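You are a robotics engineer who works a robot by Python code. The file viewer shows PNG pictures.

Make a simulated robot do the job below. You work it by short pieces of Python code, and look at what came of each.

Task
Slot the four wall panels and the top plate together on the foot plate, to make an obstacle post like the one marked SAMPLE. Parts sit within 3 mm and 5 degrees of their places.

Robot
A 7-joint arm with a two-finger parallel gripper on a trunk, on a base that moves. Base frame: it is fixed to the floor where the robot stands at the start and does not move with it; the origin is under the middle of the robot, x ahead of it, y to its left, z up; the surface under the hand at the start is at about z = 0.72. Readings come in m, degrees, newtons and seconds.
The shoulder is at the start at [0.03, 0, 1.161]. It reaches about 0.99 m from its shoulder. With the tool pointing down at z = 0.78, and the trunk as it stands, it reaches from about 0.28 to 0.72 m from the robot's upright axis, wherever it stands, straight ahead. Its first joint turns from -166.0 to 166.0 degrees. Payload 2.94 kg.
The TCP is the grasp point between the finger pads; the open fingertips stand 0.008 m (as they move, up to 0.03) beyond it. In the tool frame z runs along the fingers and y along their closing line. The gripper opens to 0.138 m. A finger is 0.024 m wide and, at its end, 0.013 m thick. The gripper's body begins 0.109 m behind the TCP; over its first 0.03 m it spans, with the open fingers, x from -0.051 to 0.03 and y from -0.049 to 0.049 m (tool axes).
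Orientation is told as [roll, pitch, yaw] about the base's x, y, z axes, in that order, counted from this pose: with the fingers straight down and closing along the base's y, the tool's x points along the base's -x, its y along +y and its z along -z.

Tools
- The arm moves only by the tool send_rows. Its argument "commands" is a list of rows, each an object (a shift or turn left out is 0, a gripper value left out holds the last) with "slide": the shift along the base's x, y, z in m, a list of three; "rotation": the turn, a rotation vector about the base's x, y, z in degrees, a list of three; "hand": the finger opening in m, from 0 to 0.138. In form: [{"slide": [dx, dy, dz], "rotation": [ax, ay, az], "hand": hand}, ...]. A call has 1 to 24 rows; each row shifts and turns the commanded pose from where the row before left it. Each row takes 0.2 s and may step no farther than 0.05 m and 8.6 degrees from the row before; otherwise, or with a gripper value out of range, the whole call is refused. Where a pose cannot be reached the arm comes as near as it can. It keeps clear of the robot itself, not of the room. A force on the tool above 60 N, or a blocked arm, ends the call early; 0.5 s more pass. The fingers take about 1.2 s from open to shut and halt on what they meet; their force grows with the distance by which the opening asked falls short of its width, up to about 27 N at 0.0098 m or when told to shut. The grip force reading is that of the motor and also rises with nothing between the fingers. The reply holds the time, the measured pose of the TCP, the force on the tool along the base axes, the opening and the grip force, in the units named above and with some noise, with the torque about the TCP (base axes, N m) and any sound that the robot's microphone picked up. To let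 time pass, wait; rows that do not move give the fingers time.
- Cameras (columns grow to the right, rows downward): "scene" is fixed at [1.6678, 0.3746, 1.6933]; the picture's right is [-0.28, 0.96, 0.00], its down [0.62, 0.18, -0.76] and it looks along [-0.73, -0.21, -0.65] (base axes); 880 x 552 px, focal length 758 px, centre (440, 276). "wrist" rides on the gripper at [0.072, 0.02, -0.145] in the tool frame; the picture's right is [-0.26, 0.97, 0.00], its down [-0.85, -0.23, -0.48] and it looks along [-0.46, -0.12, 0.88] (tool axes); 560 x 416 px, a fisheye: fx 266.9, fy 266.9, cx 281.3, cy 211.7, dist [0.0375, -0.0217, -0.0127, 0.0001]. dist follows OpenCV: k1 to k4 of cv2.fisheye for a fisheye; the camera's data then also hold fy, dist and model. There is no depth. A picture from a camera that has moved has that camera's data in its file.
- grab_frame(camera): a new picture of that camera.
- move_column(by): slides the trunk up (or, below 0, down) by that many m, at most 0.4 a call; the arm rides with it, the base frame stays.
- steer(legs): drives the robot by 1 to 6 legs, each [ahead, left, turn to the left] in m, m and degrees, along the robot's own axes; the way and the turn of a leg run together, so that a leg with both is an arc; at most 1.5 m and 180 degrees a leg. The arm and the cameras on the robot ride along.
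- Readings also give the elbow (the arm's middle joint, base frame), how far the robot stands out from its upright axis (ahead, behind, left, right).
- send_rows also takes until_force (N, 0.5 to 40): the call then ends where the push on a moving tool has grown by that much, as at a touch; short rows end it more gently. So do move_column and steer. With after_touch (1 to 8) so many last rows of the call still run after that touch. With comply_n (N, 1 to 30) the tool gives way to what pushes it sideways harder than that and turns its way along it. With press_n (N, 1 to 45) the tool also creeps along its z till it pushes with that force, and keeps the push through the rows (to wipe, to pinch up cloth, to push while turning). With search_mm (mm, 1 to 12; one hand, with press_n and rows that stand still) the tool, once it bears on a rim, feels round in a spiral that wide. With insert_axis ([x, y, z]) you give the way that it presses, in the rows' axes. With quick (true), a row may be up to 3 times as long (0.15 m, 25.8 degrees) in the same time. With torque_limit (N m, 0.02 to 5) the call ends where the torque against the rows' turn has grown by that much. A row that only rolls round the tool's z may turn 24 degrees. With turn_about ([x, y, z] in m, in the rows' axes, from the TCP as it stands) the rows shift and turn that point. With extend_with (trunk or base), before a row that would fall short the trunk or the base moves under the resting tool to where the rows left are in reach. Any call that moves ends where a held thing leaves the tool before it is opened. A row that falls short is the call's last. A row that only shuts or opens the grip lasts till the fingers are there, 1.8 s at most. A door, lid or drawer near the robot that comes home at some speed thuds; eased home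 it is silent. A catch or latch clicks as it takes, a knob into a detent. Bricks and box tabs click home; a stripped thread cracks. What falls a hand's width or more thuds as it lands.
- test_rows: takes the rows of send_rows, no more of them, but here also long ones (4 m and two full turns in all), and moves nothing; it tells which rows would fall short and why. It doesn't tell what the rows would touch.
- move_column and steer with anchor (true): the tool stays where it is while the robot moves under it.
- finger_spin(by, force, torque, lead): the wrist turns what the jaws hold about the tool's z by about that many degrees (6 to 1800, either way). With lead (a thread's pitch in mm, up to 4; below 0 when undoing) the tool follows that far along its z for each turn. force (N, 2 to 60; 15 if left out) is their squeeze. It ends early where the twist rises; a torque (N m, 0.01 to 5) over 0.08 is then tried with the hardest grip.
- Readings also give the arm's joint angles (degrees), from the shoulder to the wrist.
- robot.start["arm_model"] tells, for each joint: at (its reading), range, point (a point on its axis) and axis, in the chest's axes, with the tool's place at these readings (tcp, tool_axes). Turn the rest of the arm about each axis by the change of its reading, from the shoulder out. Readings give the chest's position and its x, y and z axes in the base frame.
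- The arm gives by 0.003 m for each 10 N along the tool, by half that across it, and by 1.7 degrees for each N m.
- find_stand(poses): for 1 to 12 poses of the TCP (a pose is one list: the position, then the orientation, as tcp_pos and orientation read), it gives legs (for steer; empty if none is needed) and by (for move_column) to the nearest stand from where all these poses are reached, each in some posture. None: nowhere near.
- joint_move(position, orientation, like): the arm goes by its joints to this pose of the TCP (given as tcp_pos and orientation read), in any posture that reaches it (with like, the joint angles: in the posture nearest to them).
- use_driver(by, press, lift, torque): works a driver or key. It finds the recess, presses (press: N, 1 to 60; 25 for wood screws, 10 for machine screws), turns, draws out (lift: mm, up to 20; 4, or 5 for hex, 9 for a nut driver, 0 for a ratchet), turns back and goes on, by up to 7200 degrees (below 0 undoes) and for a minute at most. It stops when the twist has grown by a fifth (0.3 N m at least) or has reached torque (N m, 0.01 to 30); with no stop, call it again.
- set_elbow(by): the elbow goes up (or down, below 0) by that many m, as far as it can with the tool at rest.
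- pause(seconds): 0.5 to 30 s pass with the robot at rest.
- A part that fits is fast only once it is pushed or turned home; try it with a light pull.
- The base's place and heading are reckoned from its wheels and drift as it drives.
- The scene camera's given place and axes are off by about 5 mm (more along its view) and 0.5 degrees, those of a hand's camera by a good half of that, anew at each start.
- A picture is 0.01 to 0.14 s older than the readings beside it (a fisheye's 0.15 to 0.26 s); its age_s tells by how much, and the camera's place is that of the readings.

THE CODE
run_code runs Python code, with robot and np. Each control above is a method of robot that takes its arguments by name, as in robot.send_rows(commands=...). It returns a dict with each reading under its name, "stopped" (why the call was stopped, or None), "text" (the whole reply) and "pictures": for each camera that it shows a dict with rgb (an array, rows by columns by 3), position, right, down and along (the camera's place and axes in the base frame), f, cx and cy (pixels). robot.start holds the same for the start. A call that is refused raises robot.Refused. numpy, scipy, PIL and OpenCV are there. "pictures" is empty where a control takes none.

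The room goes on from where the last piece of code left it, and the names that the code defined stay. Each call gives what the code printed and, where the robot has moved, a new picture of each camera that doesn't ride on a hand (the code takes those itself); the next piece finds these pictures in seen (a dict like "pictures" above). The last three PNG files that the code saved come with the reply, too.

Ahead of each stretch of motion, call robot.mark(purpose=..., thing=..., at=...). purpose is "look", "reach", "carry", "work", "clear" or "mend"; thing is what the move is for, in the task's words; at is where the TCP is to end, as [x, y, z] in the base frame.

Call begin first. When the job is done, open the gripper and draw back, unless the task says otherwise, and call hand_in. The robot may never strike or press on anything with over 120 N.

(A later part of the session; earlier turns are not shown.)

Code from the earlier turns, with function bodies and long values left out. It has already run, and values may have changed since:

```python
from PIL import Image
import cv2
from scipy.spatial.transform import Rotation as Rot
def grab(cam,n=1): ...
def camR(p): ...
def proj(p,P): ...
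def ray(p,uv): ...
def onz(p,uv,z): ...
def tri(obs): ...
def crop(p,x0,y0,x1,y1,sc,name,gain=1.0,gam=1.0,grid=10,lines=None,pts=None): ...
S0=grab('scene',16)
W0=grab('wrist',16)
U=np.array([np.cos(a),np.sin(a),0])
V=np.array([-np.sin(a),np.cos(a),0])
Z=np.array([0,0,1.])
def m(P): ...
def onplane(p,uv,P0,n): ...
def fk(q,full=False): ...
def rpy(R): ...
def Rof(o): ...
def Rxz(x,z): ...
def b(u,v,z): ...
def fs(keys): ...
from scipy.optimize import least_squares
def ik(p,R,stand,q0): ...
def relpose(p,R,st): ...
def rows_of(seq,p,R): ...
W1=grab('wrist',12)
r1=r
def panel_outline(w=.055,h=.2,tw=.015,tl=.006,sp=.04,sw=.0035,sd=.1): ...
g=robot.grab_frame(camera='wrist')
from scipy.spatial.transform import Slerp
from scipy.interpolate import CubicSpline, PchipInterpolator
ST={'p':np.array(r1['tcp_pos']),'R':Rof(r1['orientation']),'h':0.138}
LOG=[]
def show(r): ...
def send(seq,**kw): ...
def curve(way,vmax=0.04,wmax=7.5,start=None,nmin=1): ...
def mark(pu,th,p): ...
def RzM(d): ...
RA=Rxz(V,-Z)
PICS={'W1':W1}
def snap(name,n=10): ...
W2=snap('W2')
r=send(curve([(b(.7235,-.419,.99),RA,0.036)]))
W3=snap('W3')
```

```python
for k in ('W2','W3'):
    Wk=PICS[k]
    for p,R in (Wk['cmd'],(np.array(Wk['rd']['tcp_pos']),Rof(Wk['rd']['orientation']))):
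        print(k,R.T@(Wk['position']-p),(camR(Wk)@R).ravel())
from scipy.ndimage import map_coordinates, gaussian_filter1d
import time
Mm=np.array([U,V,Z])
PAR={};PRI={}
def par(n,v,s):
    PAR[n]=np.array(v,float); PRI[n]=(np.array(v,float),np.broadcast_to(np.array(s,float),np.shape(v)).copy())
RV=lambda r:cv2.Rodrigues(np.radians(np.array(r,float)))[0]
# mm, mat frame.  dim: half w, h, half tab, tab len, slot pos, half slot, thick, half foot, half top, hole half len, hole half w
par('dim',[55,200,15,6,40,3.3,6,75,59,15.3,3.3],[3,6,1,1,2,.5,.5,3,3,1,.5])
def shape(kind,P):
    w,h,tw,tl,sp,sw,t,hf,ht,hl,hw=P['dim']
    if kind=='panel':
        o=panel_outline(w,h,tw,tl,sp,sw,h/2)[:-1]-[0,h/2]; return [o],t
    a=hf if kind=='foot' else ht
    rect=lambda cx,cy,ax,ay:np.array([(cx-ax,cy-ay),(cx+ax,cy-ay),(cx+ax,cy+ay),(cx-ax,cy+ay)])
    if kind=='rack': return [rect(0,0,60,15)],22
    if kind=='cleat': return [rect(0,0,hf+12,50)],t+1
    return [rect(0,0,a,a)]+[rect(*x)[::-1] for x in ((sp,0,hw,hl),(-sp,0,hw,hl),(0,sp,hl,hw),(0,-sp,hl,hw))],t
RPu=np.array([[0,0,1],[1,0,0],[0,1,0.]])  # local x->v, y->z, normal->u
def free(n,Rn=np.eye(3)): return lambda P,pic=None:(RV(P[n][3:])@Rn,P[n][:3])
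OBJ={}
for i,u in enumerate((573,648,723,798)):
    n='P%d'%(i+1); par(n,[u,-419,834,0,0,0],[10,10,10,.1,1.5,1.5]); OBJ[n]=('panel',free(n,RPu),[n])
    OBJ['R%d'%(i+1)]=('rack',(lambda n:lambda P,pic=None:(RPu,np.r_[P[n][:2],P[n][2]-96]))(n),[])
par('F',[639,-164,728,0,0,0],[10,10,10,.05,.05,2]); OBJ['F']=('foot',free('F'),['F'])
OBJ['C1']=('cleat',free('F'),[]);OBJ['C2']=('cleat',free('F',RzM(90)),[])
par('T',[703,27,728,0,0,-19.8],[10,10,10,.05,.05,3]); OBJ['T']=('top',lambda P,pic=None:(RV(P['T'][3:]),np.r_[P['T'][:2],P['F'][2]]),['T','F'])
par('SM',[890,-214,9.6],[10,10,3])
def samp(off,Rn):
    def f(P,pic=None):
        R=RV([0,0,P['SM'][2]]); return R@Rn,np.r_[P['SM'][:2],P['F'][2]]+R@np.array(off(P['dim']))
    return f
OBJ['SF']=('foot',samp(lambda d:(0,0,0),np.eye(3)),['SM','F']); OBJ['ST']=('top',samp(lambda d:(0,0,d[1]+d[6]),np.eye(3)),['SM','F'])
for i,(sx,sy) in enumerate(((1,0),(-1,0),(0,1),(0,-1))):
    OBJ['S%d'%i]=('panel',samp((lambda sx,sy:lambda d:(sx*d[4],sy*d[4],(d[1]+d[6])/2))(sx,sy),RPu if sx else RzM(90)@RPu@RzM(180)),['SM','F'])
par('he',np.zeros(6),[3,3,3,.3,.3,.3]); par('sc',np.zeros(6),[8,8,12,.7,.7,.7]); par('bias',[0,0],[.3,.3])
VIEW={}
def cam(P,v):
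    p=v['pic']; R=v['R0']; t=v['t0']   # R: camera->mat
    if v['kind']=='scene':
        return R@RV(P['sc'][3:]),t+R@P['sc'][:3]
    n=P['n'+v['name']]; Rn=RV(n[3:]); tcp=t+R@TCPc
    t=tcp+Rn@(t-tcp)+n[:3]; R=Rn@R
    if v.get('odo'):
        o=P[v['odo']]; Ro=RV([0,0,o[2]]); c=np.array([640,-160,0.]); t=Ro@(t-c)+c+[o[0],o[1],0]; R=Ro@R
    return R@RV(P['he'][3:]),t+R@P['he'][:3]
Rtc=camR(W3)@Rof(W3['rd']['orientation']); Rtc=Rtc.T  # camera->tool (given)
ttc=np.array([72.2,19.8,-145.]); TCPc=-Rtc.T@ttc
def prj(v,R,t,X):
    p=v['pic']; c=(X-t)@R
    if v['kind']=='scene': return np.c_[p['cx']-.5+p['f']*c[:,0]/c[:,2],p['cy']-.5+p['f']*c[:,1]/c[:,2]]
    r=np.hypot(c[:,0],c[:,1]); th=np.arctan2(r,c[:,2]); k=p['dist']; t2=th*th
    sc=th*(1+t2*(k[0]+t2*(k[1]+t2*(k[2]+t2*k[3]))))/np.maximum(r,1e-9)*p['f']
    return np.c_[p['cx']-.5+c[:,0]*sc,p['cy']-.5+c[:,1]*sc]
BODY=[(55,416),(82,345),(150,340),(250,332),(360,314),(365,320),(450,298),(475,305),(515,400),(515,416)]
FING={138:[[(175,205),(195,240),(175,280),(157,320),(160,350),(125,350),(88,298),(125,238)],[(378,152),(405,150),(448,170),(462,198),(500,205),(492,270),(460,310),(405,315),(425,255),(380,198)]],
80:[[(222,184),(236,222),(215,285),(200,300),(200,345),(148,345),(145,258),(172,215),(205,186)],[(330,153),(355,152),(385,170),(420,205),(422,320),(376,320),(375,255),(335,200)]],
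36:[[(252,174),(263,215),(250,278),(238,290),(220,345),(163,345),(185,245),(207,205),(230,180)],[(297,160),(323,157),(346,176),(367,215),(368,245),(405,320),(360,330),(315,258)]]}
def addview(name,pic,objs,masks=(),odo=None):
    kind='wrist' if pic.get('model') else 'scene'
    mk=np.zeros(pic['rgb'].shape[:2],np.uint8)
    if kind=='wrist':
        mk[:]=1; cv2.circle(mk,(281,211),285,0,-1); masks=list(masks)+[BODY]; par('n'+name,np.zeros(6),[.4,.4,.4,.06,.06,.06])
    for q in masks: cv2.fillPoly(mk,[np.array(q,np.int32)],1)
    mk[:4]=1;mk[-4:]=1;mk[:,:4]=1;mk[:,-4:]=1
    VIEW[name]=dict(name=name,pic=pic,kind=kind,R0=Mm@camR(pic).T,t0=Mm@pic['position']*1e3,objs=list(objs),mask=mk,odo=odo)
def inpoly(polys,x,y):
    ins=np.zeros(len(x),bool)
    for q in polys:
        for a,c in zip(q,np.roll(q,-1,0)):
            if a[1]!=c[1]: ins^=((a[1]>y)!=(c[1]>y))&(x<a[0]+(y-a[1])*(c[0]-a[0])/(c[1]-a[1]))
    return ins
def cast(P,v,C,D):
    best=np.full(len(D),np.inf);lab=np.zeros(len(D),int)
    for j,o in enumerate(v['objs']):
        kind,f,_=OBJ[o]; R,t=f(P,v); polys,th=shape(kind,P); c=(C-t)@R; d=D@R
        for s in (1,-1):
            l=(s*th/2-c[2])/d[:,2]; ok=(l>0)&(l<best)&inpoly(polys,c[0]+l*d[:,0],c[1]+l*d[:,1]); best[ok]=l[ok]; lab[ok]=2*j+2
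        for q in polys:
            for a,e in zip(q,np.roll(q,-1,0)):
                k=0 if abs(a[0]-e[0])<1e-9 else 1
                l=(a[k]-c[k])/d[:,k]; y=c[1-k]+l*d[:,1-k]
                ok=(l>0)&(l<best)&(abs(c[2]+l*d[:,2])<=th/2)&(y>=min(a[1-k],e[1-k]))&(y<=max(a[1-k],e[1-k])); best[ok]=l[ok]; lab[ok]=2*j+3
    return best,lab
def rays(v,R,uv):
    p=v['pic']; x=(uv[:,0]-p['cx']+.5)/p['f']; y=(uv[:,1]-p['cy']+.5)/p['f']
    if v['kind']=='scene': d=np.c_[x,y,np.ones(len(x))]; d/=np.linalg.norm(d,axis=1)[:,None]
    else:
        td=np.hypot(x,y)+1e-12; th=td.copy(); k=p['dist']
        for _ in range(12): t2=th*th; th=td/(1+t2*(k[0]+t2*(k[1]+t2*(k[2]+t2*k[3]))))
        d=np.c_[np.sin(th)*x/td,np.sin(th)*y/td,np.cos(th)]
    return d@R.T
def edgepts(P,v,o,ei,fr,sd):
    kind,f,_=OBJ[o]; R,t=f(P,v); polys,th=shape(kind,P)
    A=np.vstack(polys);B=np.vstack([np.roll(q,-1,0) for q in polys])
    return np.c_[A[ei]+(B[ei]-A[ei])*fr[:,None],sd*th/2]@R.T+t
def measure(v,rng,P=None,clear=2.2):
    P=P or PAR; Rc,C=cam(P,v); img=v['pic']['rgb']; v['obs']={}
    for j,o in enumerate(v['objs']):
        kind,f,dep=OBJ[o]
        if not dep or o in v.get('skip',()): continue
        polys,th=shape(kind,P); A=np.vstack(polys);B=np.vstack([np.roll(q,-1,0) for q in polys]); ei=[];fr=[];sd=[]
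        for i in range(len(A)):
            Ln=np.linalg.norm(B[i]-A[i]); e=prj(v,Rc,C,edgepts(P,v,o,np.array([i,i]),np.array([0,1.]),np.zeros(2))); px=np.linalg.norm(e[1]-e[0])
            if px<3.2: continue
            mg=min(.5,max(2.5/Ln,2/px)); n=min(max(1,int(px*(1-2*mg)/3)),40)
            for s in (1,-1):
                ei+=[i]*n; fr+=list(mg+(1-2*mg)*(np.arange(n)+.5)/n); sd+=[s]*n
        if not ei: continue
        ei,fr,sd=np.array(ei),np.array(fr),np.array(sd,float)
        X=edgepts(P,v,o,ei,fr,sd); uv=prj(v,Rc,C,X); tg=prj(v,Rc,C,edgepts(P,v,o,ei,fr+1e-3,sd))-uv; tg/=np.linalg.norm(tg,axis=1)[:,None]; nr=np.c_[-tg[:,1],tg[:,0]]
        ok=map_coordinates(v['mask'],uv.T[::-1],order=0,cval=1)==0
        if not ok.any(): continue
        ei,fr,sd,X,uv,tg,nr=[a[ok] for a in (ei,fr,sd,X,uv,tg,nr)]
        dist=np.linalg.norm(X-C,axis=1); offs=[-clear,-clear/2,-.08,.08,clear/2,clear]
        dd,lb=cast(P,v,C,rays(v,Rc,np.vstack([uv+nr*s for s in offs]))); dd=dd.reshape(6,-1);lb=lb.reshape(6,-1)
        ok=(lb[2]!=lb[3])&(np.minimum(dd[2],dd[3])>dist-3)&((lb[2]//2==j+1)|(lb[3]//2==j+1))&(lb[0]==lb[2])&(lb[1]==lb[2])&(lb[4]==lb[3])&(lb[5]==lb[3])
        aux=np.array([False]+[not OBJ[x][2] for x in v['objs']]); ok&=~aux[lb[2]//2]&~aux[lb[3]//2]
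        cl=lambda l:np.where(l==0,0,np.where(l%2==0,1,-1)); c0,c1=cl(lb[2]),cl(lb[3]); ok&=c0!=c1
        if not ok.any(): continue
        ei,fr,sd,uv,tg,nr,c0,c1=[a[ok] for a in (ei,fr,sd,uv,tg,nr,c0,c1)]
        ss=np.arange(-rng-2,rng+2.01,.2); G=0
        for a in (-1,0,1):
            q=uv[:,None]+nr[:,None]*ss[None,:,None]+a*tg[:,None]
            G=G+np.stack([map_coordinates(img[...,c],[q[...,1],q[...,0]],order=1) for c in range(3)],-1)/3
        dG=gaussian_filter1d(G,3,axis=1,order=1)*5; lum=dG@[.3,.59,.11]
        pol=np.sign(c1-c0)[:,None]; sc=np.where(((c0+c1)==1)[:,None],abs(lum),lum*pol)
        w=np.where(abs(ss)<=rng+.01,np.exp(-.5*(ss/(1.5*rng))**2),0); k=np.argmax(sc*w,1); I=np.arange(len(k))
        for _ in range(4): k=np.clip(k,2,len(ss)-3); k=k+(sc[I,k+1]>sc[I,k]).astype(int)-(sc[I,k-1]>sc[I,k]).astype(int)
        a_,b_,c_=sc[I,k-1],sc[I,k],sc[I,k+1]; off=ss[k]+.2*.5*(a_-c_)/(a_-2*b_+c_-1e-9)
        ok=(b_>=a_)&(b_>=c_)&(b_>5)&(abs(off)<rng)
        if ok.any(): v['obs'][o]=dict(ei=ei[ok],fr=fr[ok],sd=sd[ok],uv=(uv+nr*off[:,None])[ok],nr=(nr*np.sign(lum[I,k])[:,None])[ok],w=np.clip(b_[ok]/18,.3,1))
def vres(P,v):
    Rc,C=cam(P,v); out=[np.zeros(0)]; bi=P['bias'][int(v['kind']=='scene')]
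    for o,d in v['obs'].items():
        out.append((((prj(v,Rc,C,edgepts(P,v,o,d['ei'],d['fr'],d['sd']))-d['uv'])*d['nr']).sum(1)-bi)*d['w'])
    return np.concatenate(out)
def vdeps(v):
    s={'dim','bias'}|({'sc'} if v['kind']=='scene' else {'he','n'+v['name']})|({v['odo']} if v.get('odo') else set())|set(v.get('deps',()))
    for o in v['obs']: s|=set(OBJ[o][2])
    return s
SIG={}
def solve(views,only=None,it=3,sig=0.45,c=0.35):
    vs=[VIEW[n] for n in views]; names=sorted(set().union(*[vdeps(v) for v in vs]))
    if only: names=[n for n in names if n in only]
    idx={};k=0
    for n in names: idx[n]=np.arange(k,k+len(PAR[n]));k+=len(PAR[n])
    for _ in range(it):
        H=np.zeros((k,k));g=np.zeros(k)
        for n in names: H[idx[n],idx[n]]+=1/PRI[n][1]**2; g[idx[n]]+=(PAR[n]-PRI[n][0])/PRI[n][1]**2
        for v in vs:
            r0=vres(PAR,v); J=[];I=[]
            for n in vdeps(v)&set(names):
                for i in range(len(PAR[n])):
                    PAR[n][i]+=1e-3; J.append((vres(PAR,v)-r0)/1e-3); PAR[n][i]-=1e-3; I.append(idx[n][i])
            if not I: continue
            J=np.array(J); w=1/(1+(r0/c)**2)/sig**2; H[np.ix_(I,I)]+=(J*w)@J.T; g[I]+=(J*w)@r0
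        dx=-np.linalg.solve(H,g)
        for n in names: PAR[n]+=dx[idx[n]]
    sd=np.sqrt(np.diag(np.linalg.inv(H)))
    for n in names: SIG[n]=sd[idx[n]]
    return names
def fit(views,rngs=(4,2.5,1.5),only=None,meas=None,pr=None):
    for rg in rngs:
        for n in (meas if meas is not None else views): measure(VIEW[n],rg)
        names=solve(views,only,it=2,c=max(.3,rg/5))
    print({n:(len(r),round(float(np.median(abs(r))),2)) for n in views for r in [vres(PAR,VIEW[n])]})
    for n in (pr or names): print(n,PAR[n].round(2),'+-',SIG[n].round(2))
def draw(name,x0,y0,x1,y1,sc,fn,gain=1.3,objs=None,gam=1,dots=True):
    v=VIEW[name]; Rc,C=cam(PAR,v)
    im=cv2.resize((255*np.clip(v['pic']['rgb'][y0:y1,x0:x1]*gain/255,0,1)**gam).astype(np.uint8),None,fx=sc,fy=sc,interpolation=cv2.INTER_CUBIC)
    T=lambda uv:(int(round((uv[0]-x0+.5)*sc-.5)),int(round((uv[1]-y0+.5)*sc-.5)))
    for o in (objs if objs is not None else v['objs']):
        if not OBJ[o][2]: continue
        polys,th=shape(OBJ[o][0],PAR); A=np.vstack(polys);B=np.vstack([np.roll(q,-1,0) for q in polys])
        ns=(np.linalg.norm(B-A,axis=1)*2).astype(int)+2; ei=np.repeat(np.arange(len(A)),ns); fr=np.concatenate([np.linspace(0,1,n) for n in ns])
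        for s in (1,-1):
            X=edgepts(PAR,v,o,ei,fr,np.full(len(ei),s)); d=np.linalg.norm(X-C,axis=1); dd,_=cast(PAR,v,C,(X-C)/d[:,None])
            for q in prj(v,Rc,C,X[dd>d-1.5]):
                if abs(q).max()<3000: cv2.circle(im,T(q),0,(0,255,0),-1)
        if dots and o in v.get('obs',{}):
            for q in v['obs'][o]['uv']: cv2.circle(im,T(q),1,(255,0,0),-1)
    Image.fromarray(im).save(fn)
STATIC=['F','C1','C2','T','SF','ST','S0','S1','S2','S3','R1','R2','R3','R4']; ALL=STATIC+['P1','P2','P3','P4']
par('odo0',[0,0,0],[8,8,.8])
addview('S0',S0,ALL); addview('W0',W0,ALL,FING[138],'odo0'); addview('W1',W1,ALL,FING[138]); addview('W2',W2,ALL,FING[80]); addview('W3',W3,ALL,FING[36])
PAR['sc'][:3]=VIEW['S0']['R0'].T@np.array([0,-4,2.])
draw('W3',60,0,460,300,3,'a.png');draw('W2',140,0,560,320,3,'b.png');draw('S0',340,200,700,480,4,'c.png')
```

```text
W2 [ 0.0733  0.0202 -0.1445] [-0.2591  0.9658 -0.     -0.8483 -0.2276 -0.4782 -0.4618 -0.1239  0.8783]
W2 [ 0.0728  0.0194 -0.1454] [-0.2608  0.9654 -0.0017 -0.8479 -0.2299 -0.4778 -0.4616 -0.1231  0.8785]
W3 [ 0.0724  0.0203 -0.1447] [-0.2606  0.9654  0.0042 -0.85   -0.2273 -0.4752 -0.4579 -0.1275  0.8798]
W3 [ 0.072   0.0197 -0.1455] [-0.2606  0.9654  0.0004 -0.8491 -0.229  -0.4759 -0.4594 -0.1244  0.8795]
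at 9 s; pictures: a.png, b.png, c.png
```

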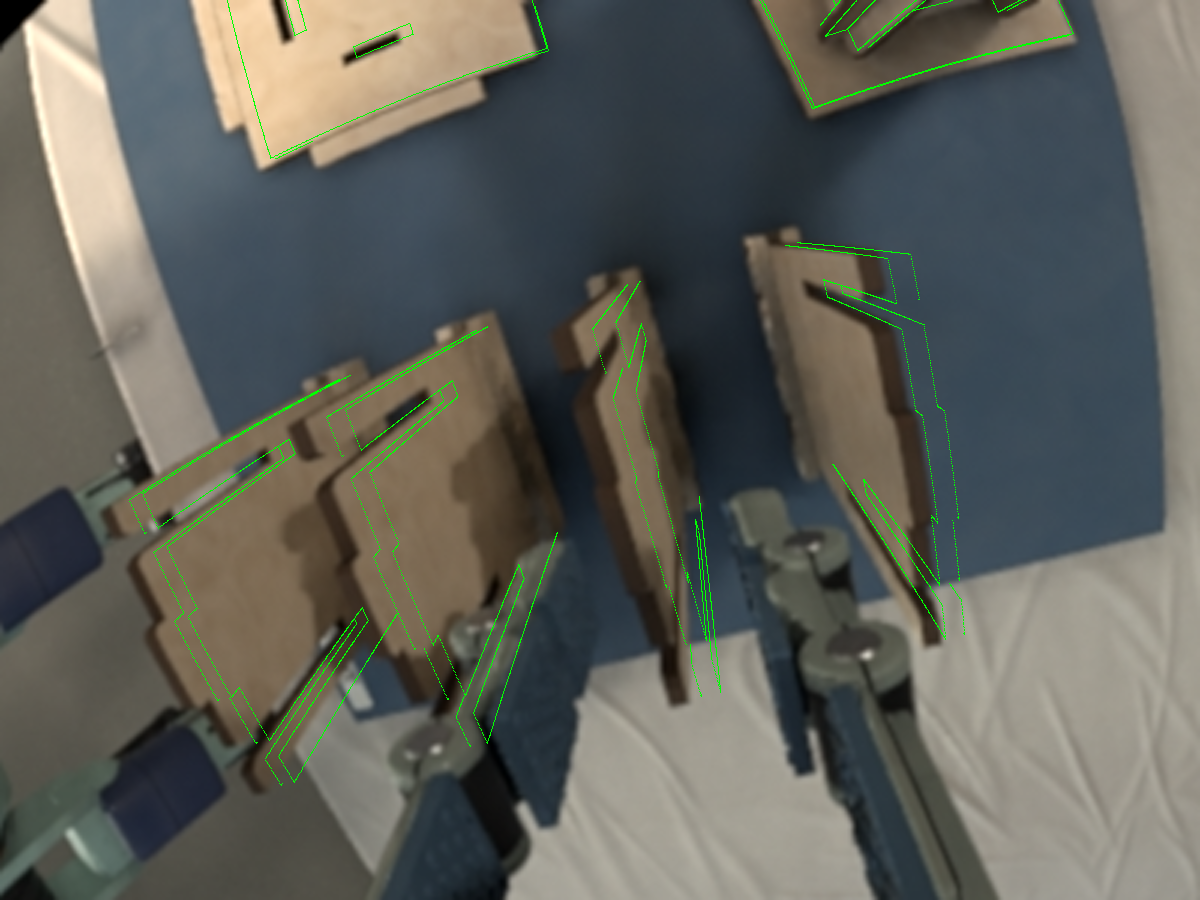

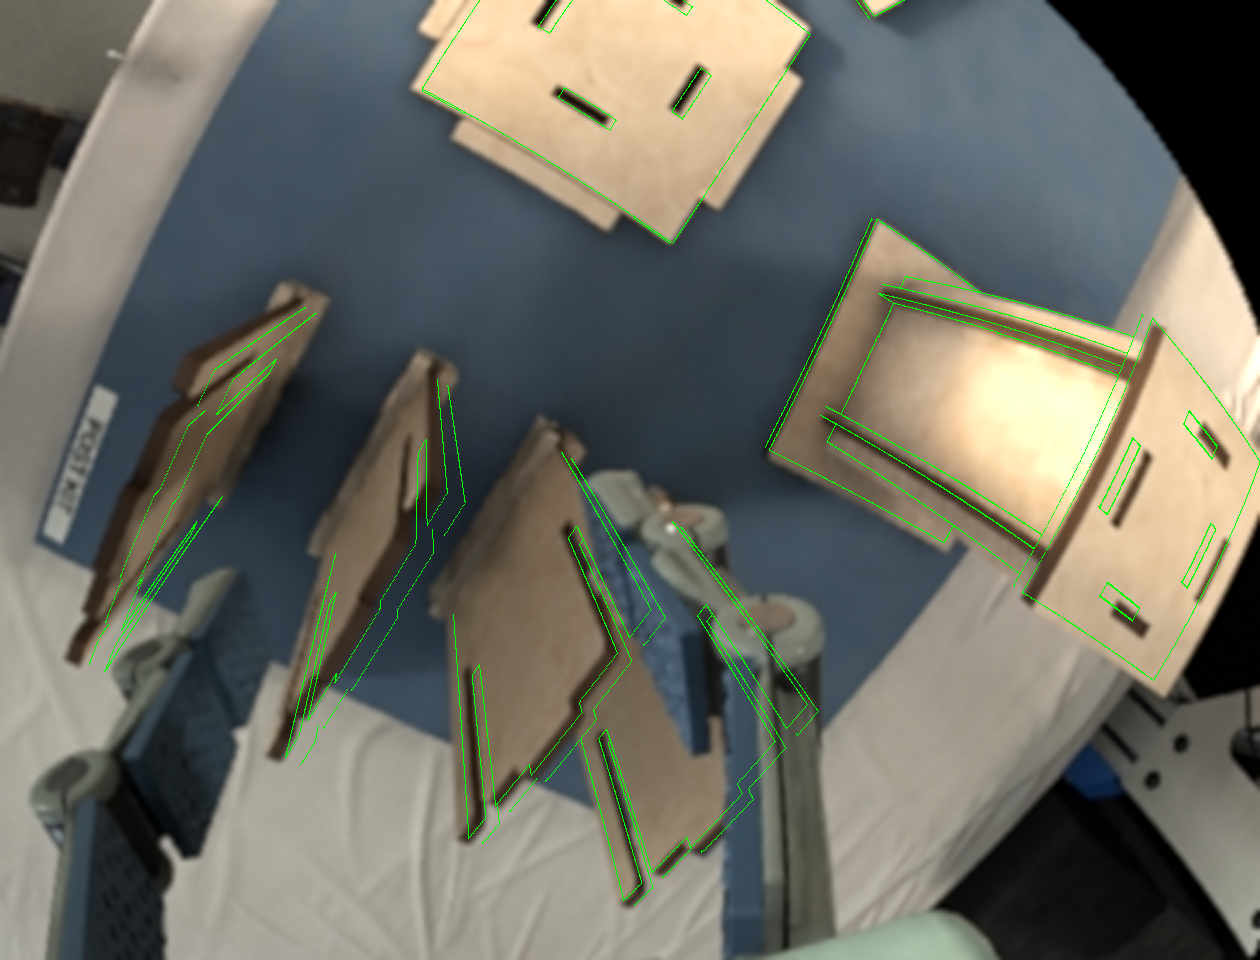

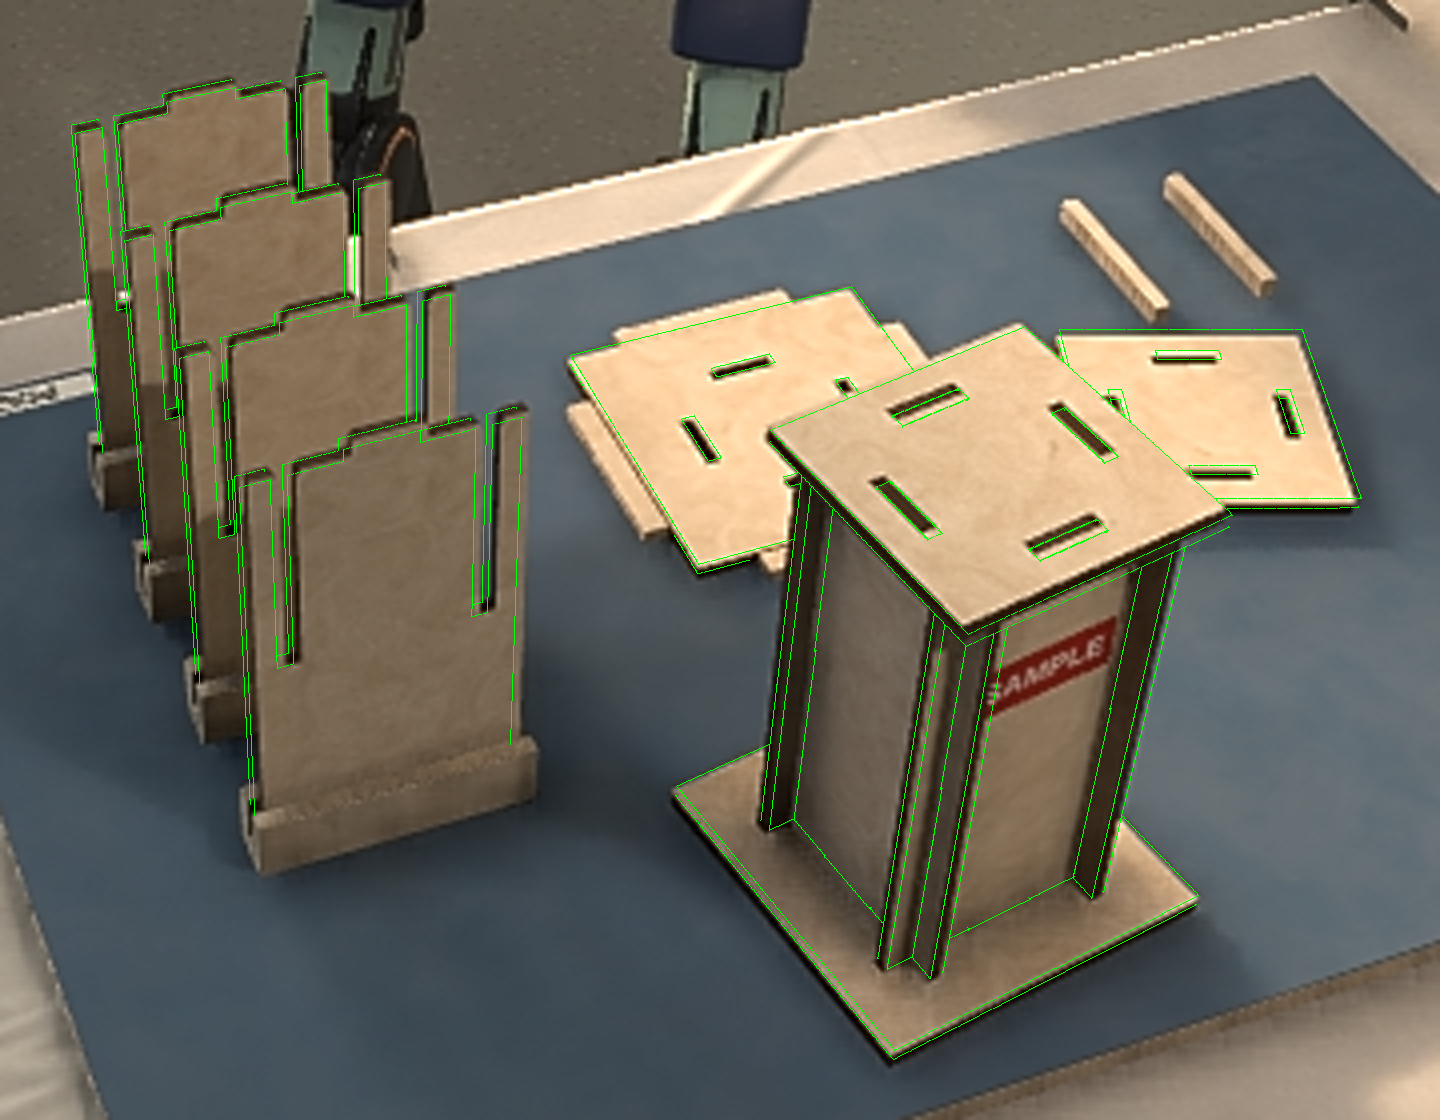

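```python
def lp(P,o,sx,sy,sz):
    d=P['dim'];k=OBJ[o][0]; a=(d[0],d[1]/2) if k=='panel' else (d[7],d[7]) if k=='foot' else (d[8],d[8])
    return np.array([sx*a[0],sy*a[1],sz*d[6]/2])
def ptfit(pts,names,s=0.7):
    x0=np.concatenate([PAR[n] for n in names])
    def setp(x):
        k=0
        for n in names: PAR[n]=x[k:k+len(PAR[n])].copy();k+=len(PAR[n])
    def f(x):
        setp(x);out=[]
        for vn,o,sg,uv in pts:
            v=VIEW[vn];R,t=OBJ[o][1](PAR,v); out.append((prj(v,*cam(PAR,v),(R@lp(PAR,o,*sg)+t)[None])[0]-uv)/s)
        return np.concatenate(out+[(PAR[n]-PRI[n][0])/PRI[n][1] for n in names])
    so=least_squares(f,x0,loss='soft_l1'); setp(so.x); print((so.fun[:2*len(pts)]*s).round(1))
    for n in names: print(n,PAR[n].round(2))
pts=[('S0','F',(-1,-1,1),(481.3,289.5)),('S0','F',(-1,1,1),(552,272)),('S0','F',(1,-1,1),(514,341.7)),
('W0','F',(-1,-1,1),(268.8,238)),('W0','F',(-1,1,1),(323,179.5)),('W0','F',(1,-1,1),(327,275.5)),('W0','F',(1,1,1),(380.7,226.3)),
('W1','F',(-1,-1,1),(336.5,154)),('W1','F',(-1,1,1),(420.5,134)),('W1','F',(1,-1,1),(351.5,229.5)),
('W2','F',(-1,-1,1),(276.8,28.5)),('W2','F',(1,-1,1),(363,80.7)),('W2','F',(1,1,1),(409,10)),
('W3','F',(-1,-1,1),(146,56)),('W3','F',(1,-1,1),(238,18.5)),('W3','SF',(-1,-1,1),(329.7,38.7)),('W3','SF',(1,-1,1),(418,13.5)),
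('S0','T',(-1,-1,1),(603.3,283.5)),('S0','T',(-1,1,1),(664,283.5)),('S0','T',(1,1,1),(678.5,325.3)),('W1','T',(-1,-1,1),(457,161)),('W1','T',(-1,1,1),(497.5,169)),('W0','T',(-1,1,1),(437.3,140.3)),
('S0','SF',(-1,-1,1),(507.5,397.5)),('S0','SF',(1,-1,1),(562,463)),('S0','SF',(1,1,1),(639.5,424)),('W1','SF',(-1,-1,1),(330,279.5)),('W1','SF',(-1,1,1),(396,254.3)),
('S0','ST',(-1,-1,1),(531.5,306.5)),('S0','ST',(-1,1,1),(594,280)),('S0','ST',(1,1,1),(646,326.3)),('S0','ST',(1,-1,1),(580,356)),
('W2','ST',(-1,-1,1),(484,200.7)),('W2','ST',(-1,1,1),(528,109)),('W2','ST',(1,-1,1),(528.5,232)),
('W3','P3',(1,1,0),(246.8,110)),('W3','P3',(-1,1,0),(286,234.5)),('W3','P4',(1,1,0),(348.5,83.7)),('W3','P4',(-1,1,0),(370.5,214.8)),('W3','P2',(1,1,0),(158.5,141.5)),('W3','P1',(1,1,0),(95,171.5)),('W3','P1',(-1,1,0),(146.5,263)),
('W2','P1',(-1,1,0),(164,220.5)),('W2','P1',(1,1,0),(202.5,119.5)),('W2','P2',(-1,1,0),(231,252.5)),('W2','P3',(-1,1,0),(295,279.5)),('W2','P4',(-1,1,0),(348.5,301)),
('W1','P1',(1,1,0),(256.7,248.7)),('W1','P2',(1,1,0),(278,298)),('W1','P2',(-1,1,0),(194.5,311.7)),
('S0','P4',(-1,1,1),(401.7,319.5)),('S0','P4',(1,1,1),(471.7,302.7)),('S0','P3',(-1,1,1),(385.7,288)),('S0','P3',(1,1,1),(453.3,272)),('S0','P2',(-1,1,1),(372,259)),('S0','P2',(1,1,1),(437.3,244)),('S0','P1',(-1,1,1),(359.3,233)),('S0','P1',(1,1,1),(421.7,219)),
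('S0','P4',(-1,-.83,1),(405,402)),('S0','P4',(1,-.83,1),(469.3,384.5)),('W3','P3',(1,-.83,0),(264,94.5)),('W3','P4',(1,-.83,0),(317.5,80.5))]
ptfit(pts,[n for n in PAR if n!='bias'])
t0=time.time(); VS=['S0','W0','W1','W2','W3']; fit(VS,(2.5,1.5,1.2)); print(time.time()-t0)
draw('W3',60,0,460,300,3,'a.png');draw('W2',140,0,560,320,3,'b.png');draw('S0',340,200,700,480,4,'c.png')
```

```text
[ 0.2 -0.2  0.1 -0.2 -0.1 -0.2  0.2  0.2  0.4 -0.1 -0.2 -0.4 -0.2  0.3  0.2 -0.2 -0.4  0.2  0.1 -0.1 -0.2  0.3 -0.3  0.2  0.2 -0.8 -0.1  0.3  0.6
 -0.3  0.  -0.2  0.1 -0.6  0.2  0.1 -0.2 -0.1 -0.2 -0.2  0.6  0.3  0.1  0.4 -0.4 -0.1  0.  -0.3  0.3  0.3 -0.4  0.3 -0.   0.5  0.3 -0.3 -0.3 -0.5
  0.4  0.3 -0.1  0.2  0.1  0.  -0.4  1.5  0.1 -0.4 -1.4 -0.7  0.  -0.   0.3 -0.1  0.5 -0.1 -0.  -0.2 -0.1  0.2 -0.5 -1.4  0.2  1.5 -0.1  0.   1.3
  0.3 -0.3 -0.  -0.8  0.  -0.4  0.1 -0.4 -1.   0.3  0.2  1.   0.  -0.1 -0.3  0.  -0.9  0.5 -0.   0.  -0.1  0.1  0.  -0.7  0.3  0.1 -0.2 -0.3  0.
  0.8  0.8 -0.3  0.6  0.1  0.1 -1.   0.2]
dim [ 54.72 203.12  15.     6.    40.     3.3    6.23  75.4   58.29  15.3    3.3 ]
P1 [ 565.07 -417.52  836.5     0.02   -0.2     0.66]
P2 [ 640.47 -416.98  836.74   -0.     -0.29    0.33]
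P3 [ 714.84 -415.92  836.62    0.      0.12    0.33]
P4 [ 789.6  -415.04  837.45   -0.      0.37    0.11]
F [ 633.8  -166.6   733.     -0.     -0.      0.25]
T [699.23  21.07 728.     0.    -0.   -19.78]
SM [ 886.11 -217.42    9.63]
he [ 1.77 -1.25  1.25  0.08 -0.26 -0.1 ]
sc [ 1.15 -0.49 -3.11  0.34 -0.34  0.15]
odo0 [ 0.69 -4.01  0.07]
nW0 [ 0.   -0.01 -0.04 -0.    0.   -0.  ]
nW1 [ 0.05  0.27  0.    0.03 -0.02  0.01]
nW2 [-0.27 -0.89 -0.15 -0.02  0.03 -0.02]
nW3 [0.28 0.16 0.16 0.01 0.   0.01]
{'S0': (559, 0.08), 'W0': (75, 0.11), 'W1': (234, 0.08), 'W2': (514, 0.07), 'W3': (308, 0.06)}
F [ 633.01 -166.96  734.48    0.      0.01    0.43] +- [1.25 1.7  2.94 0.05 0.05 0.24]
P1 [ 565.25 -417.45  837.63    0.02    0.06    0.45] +- [0.52 0.55 2.67 0.08 0.1  0.21]
P2 [ 639.94 -416.84  837.62   -0.01    0.13    0.4 ] +- [0.65 0.61 2.68 0.08 0.13 0.22]
P3 [ 715.   -416.12  837.71   -0.      0.05    0.49] +- [0.91 0.75 2.67 0.09 0.12 0.21]
P4 [ 789.86 -415.4   837.76    0.01    0.08    0.49] +- [1.24 0.94 2.67 0.08 0.14 0.22]
SM [ 884.38 -218.32    9.75] +- [1.89 1.76 0.2 ]
T [698.26  19.93 728.    -0.     0.01 -20.01] +- [ 1.94  2.62 10.    0.05  0.05  0.36]
bias [0.15 0.07] +- [0.03 0.03]
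dim [ 55.01 202.5   15.02   7.57  39.96   3.32   5.98  75.06  58.22  15.22   3.48] +- [0.28 1.09 0.15 0.12 0.2  0.07 0.1  0.4  0.32 0.29 0.33]
he [ 2.42 -0.72  1.88  0.13 -0.36 -0.28] +- [1.02 1.41 2.26 0.06 0.11 0.17]
nW0 [-0.   -0.01  0.35 -0.01 -0.05 -0.  ] +- [0.4  0.4  0.36 0.06 0.06 0.06]
nW1 [-0.02  0.42 -0.11  0.02 -0.    0.03] +- [0.37 0.37 0.31 0.05 0.05 0.04]
nW2 [-0.21 -0.75 -0.51 -0.    0.08 -0.05] +- [0.28 0.3  0.29 0.05 0.05 0.04]
nW3 [0.31 0.35 0.24 0.01 0.01 0.02] +- [0.37 0.37 0.29 0.05 0.05 0.05]
odo0 [-0.11 -4.65 -0.16] +- [1.37 1.58 0.13]
sc [-1.17 -1.38  3.12  0.34 -0.24  0.09] +- [3.55 2.48 6.13 0.07 0.15 0.13]
3.300476312637329
at 9 s; pictures: a.png, b.png, c.png
```

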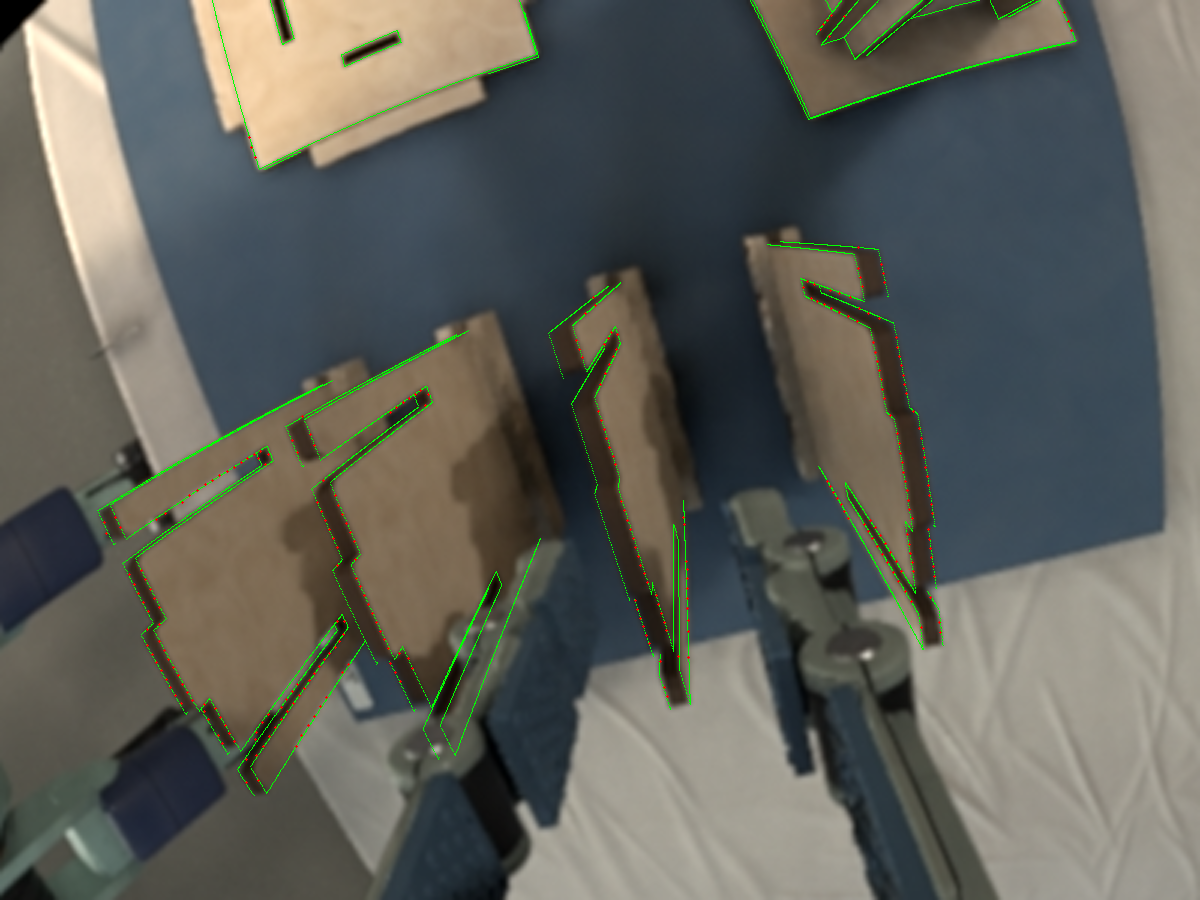

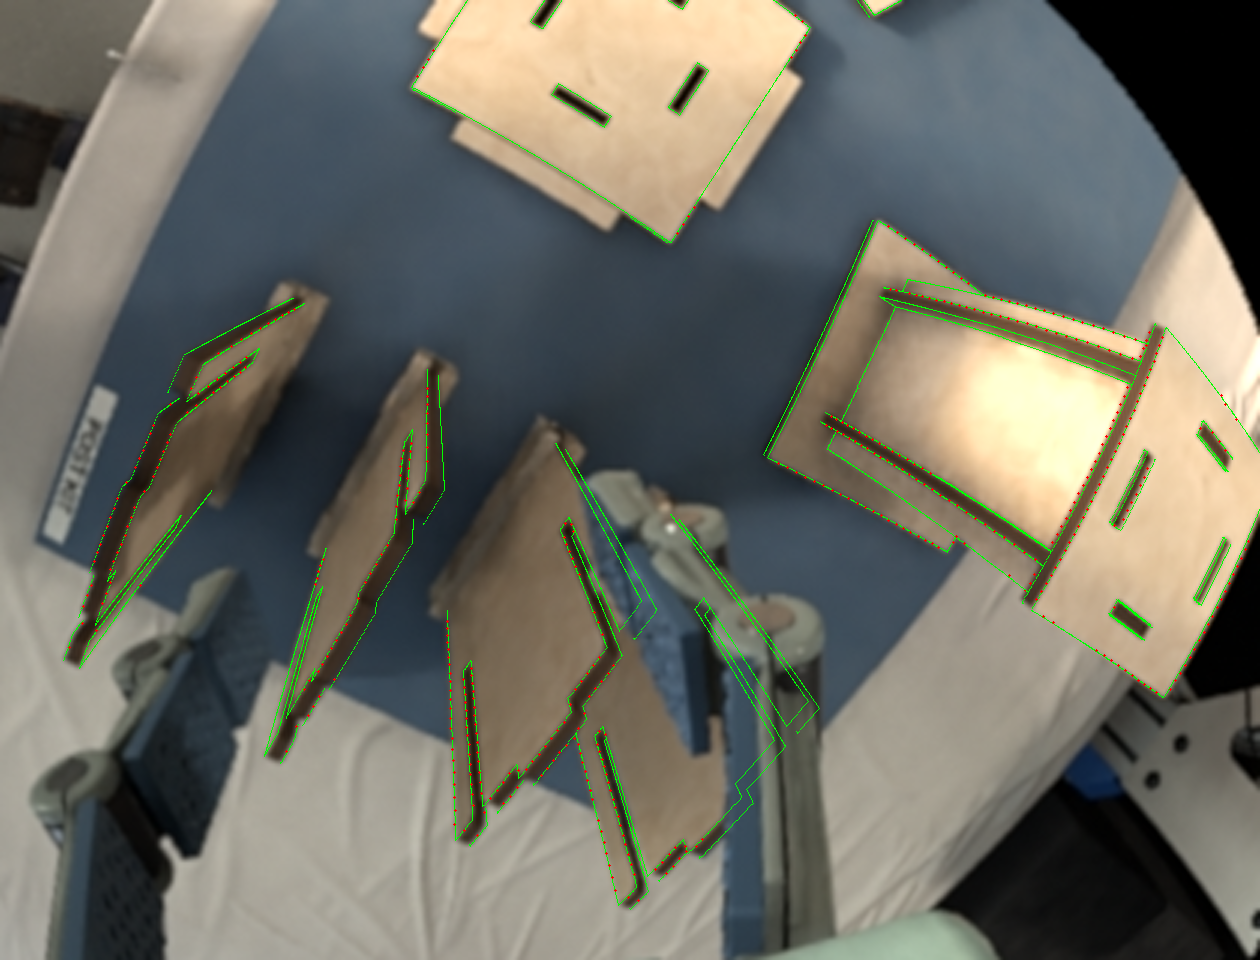

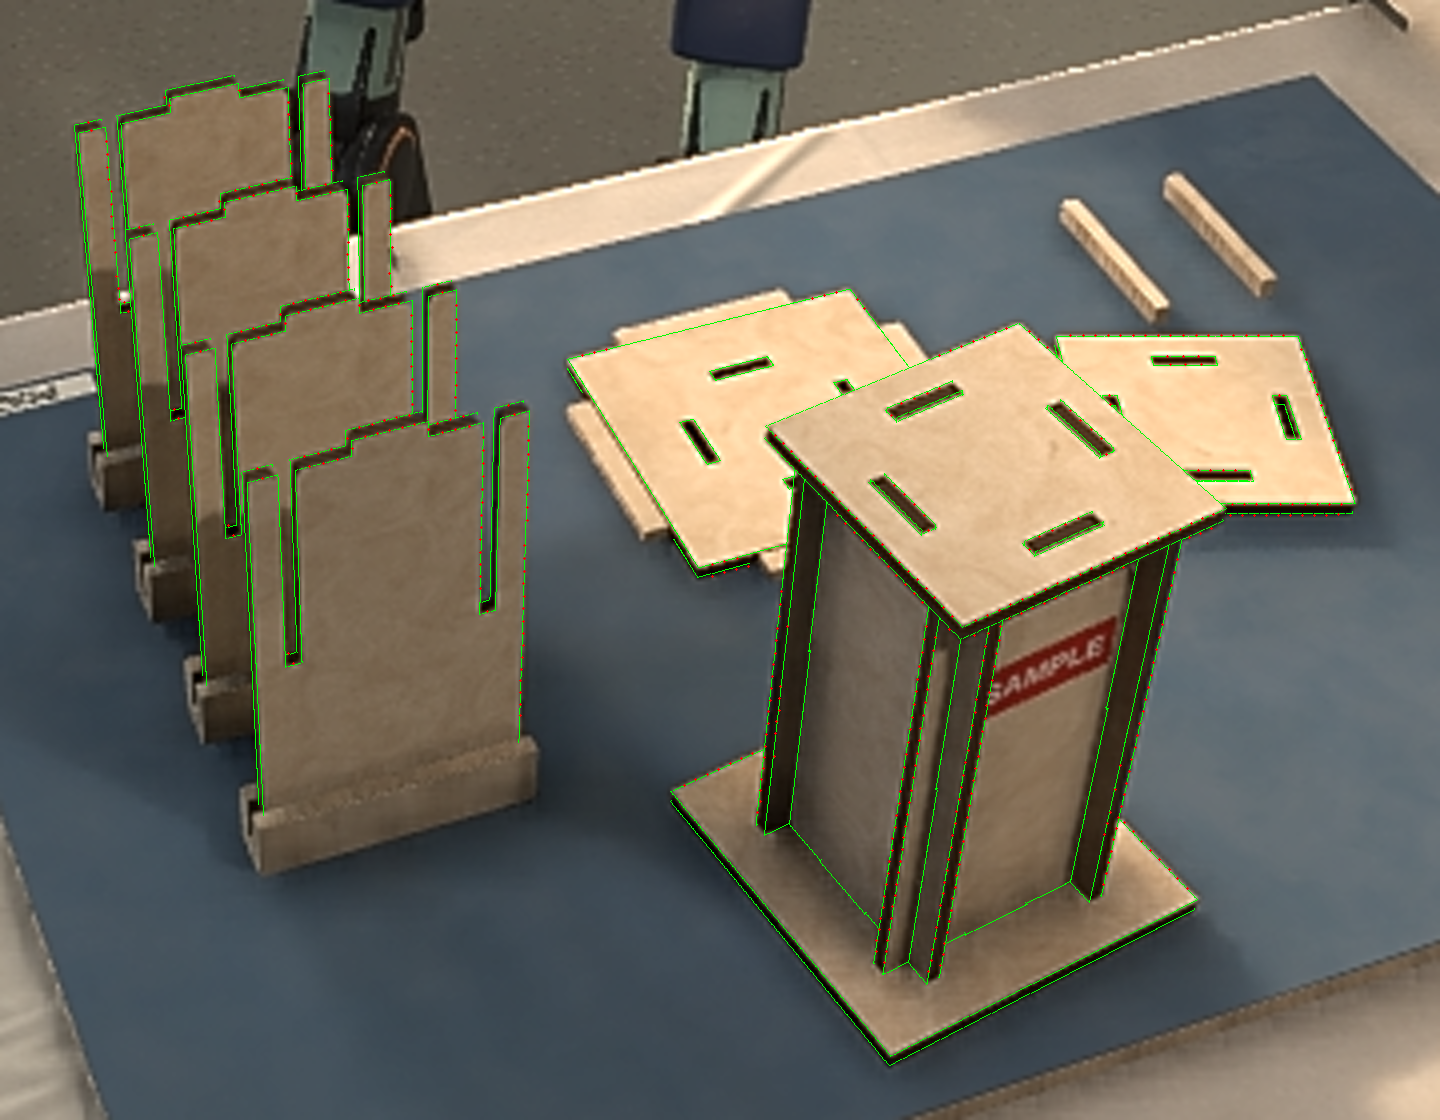

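```python
PRI['dim']=(np.array([55,202,15,7,40,3.3,6,75,58,15.3,3.3]),np.array([.03,4,.1,2,.03,.5,.03,.03,.3,1,.5]))
def tool(vn,P=None):
    P=P or PAR; v=VIEW[vn] if isinstance(vn,str) else vn; n=P['n'+v['name']]
    return RV(n[3:])@v['R0']@Rtc.T, v['t0']+v['R0']@TCPc+n[:3]
def rv(R): return Rot.from_matrix(R).as_rotvec(degrees=True)
def cmderr(vn):
    R,t=tool(vn); p,Rc=VIEW[vn]['pic']['cmd']; return (t-Mm@p*1e3).round(2),rv(R@(Mm@Rc).T).round(2)
fit(VS,(1.2,),pr=['F','P1','P2','P3','P4','dim','he'])
for k in ('W2','W3'): print(k,cmderr(k))
def intool(vn,uv,ax,val):
    R=Rtc@RV(PAR['he'][3:]); t=ttc+Rtc@PAR['he'][:3]; d=rays(VIEW[vn],R,np.array([uv],float))[0]; return (t+d*(val-t[ax])/d[ax]).round(1)
for uv in [(251,179),(238,200),(222,238),(300,167),(305,186),(320,163),(229,184)]: print(uv,intool('W3',uv,0,12))
for uv in [(382,159),(406,178),(410,183),(447,215),(175,211),(151,239)]: print(uv,intool('W0',uv,0,12))
crop(W0,80,180,220,330,7,'a.png',gain=2)
crop(W3,200,150,350,290,8,'b.png',gain=2.2)
```

```text
{'S0': (559, 0.07), 'W0': (75, 0.1), 'W1': (233, 0.07), 'W2': (516, 0.07), 'W3': (304, 0.06)}
F [ 633.01 -166.89  734.46    0.      0.01    0.42] +- [1.2  0.65 2.44 0.05 0.05 0.24]
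P1 [ 565.25 -417.42  837.61    0.02    0.06    0.46] +- [0.52 0.43 2.43 0.08 0.1  0.21]
P2 [ 639.97 -416.83  837.58   -0.01    0.13    0.41] +- [0.54 0.5  2.43 0.08 0.12 0.22]
P3 [ 715.03 -416.11  837.66   -0.      0.07    0.49] +- [0.55 0.67 2.42 0.08 0.12 0.21]
P4 [ 789.94 -415.39  837.73    0.01    0.09    0.49] +- [0.58 0.87 2.42 0.08 0.14 0.22]
dim [ 55.   202.47  15.     7.61  39.99   3.33   6.    75.    58.18  15.26   3.46] +- [0.03 0.34 0.08 0.11 0.03 0.06 0.03 0.03 0.11 0.28 0.3 ]
he [ 2.51 -0.75  1.83  0.13 -0.37 -0.28] +- [0.79 1.3  2.14 0.06 0.11 0.17]
W2 (array([-0.36,  0.13, -0.81]), array([-0.12, -0.01,  0.04]))
W3 (array([ 0.27,  0.83, -0.13]), array([0.11, 0.21, 0.02]))
(251, 179) [ 12.  -16.7  29.1]
(238, 200) [ 12.  -21.3  -1.8]
(222, 238) [ 12.  -23.1 -41.4]
(300, 167) [12.  18.2 28.5]
(305, 186) [12.  19.1 -5.2]
(320, 163) [12.  31.9 26.9]
(229, 184) [ 12.  -33.5  30.8]
(382, 159) [12.  69.2  8.9]
(406, 178) [ 12.   70.9 -24. ]
(410, 183) [ 12.   70.3 -30.3]
(447, 215) [ 12.   72.2 -63.2]
(175, 211) [ 12.  -68.7   6.9]
(151, 239) [ 12.  -72.6 -25.5]
at 9 s; pictures: a.png, b.png
```

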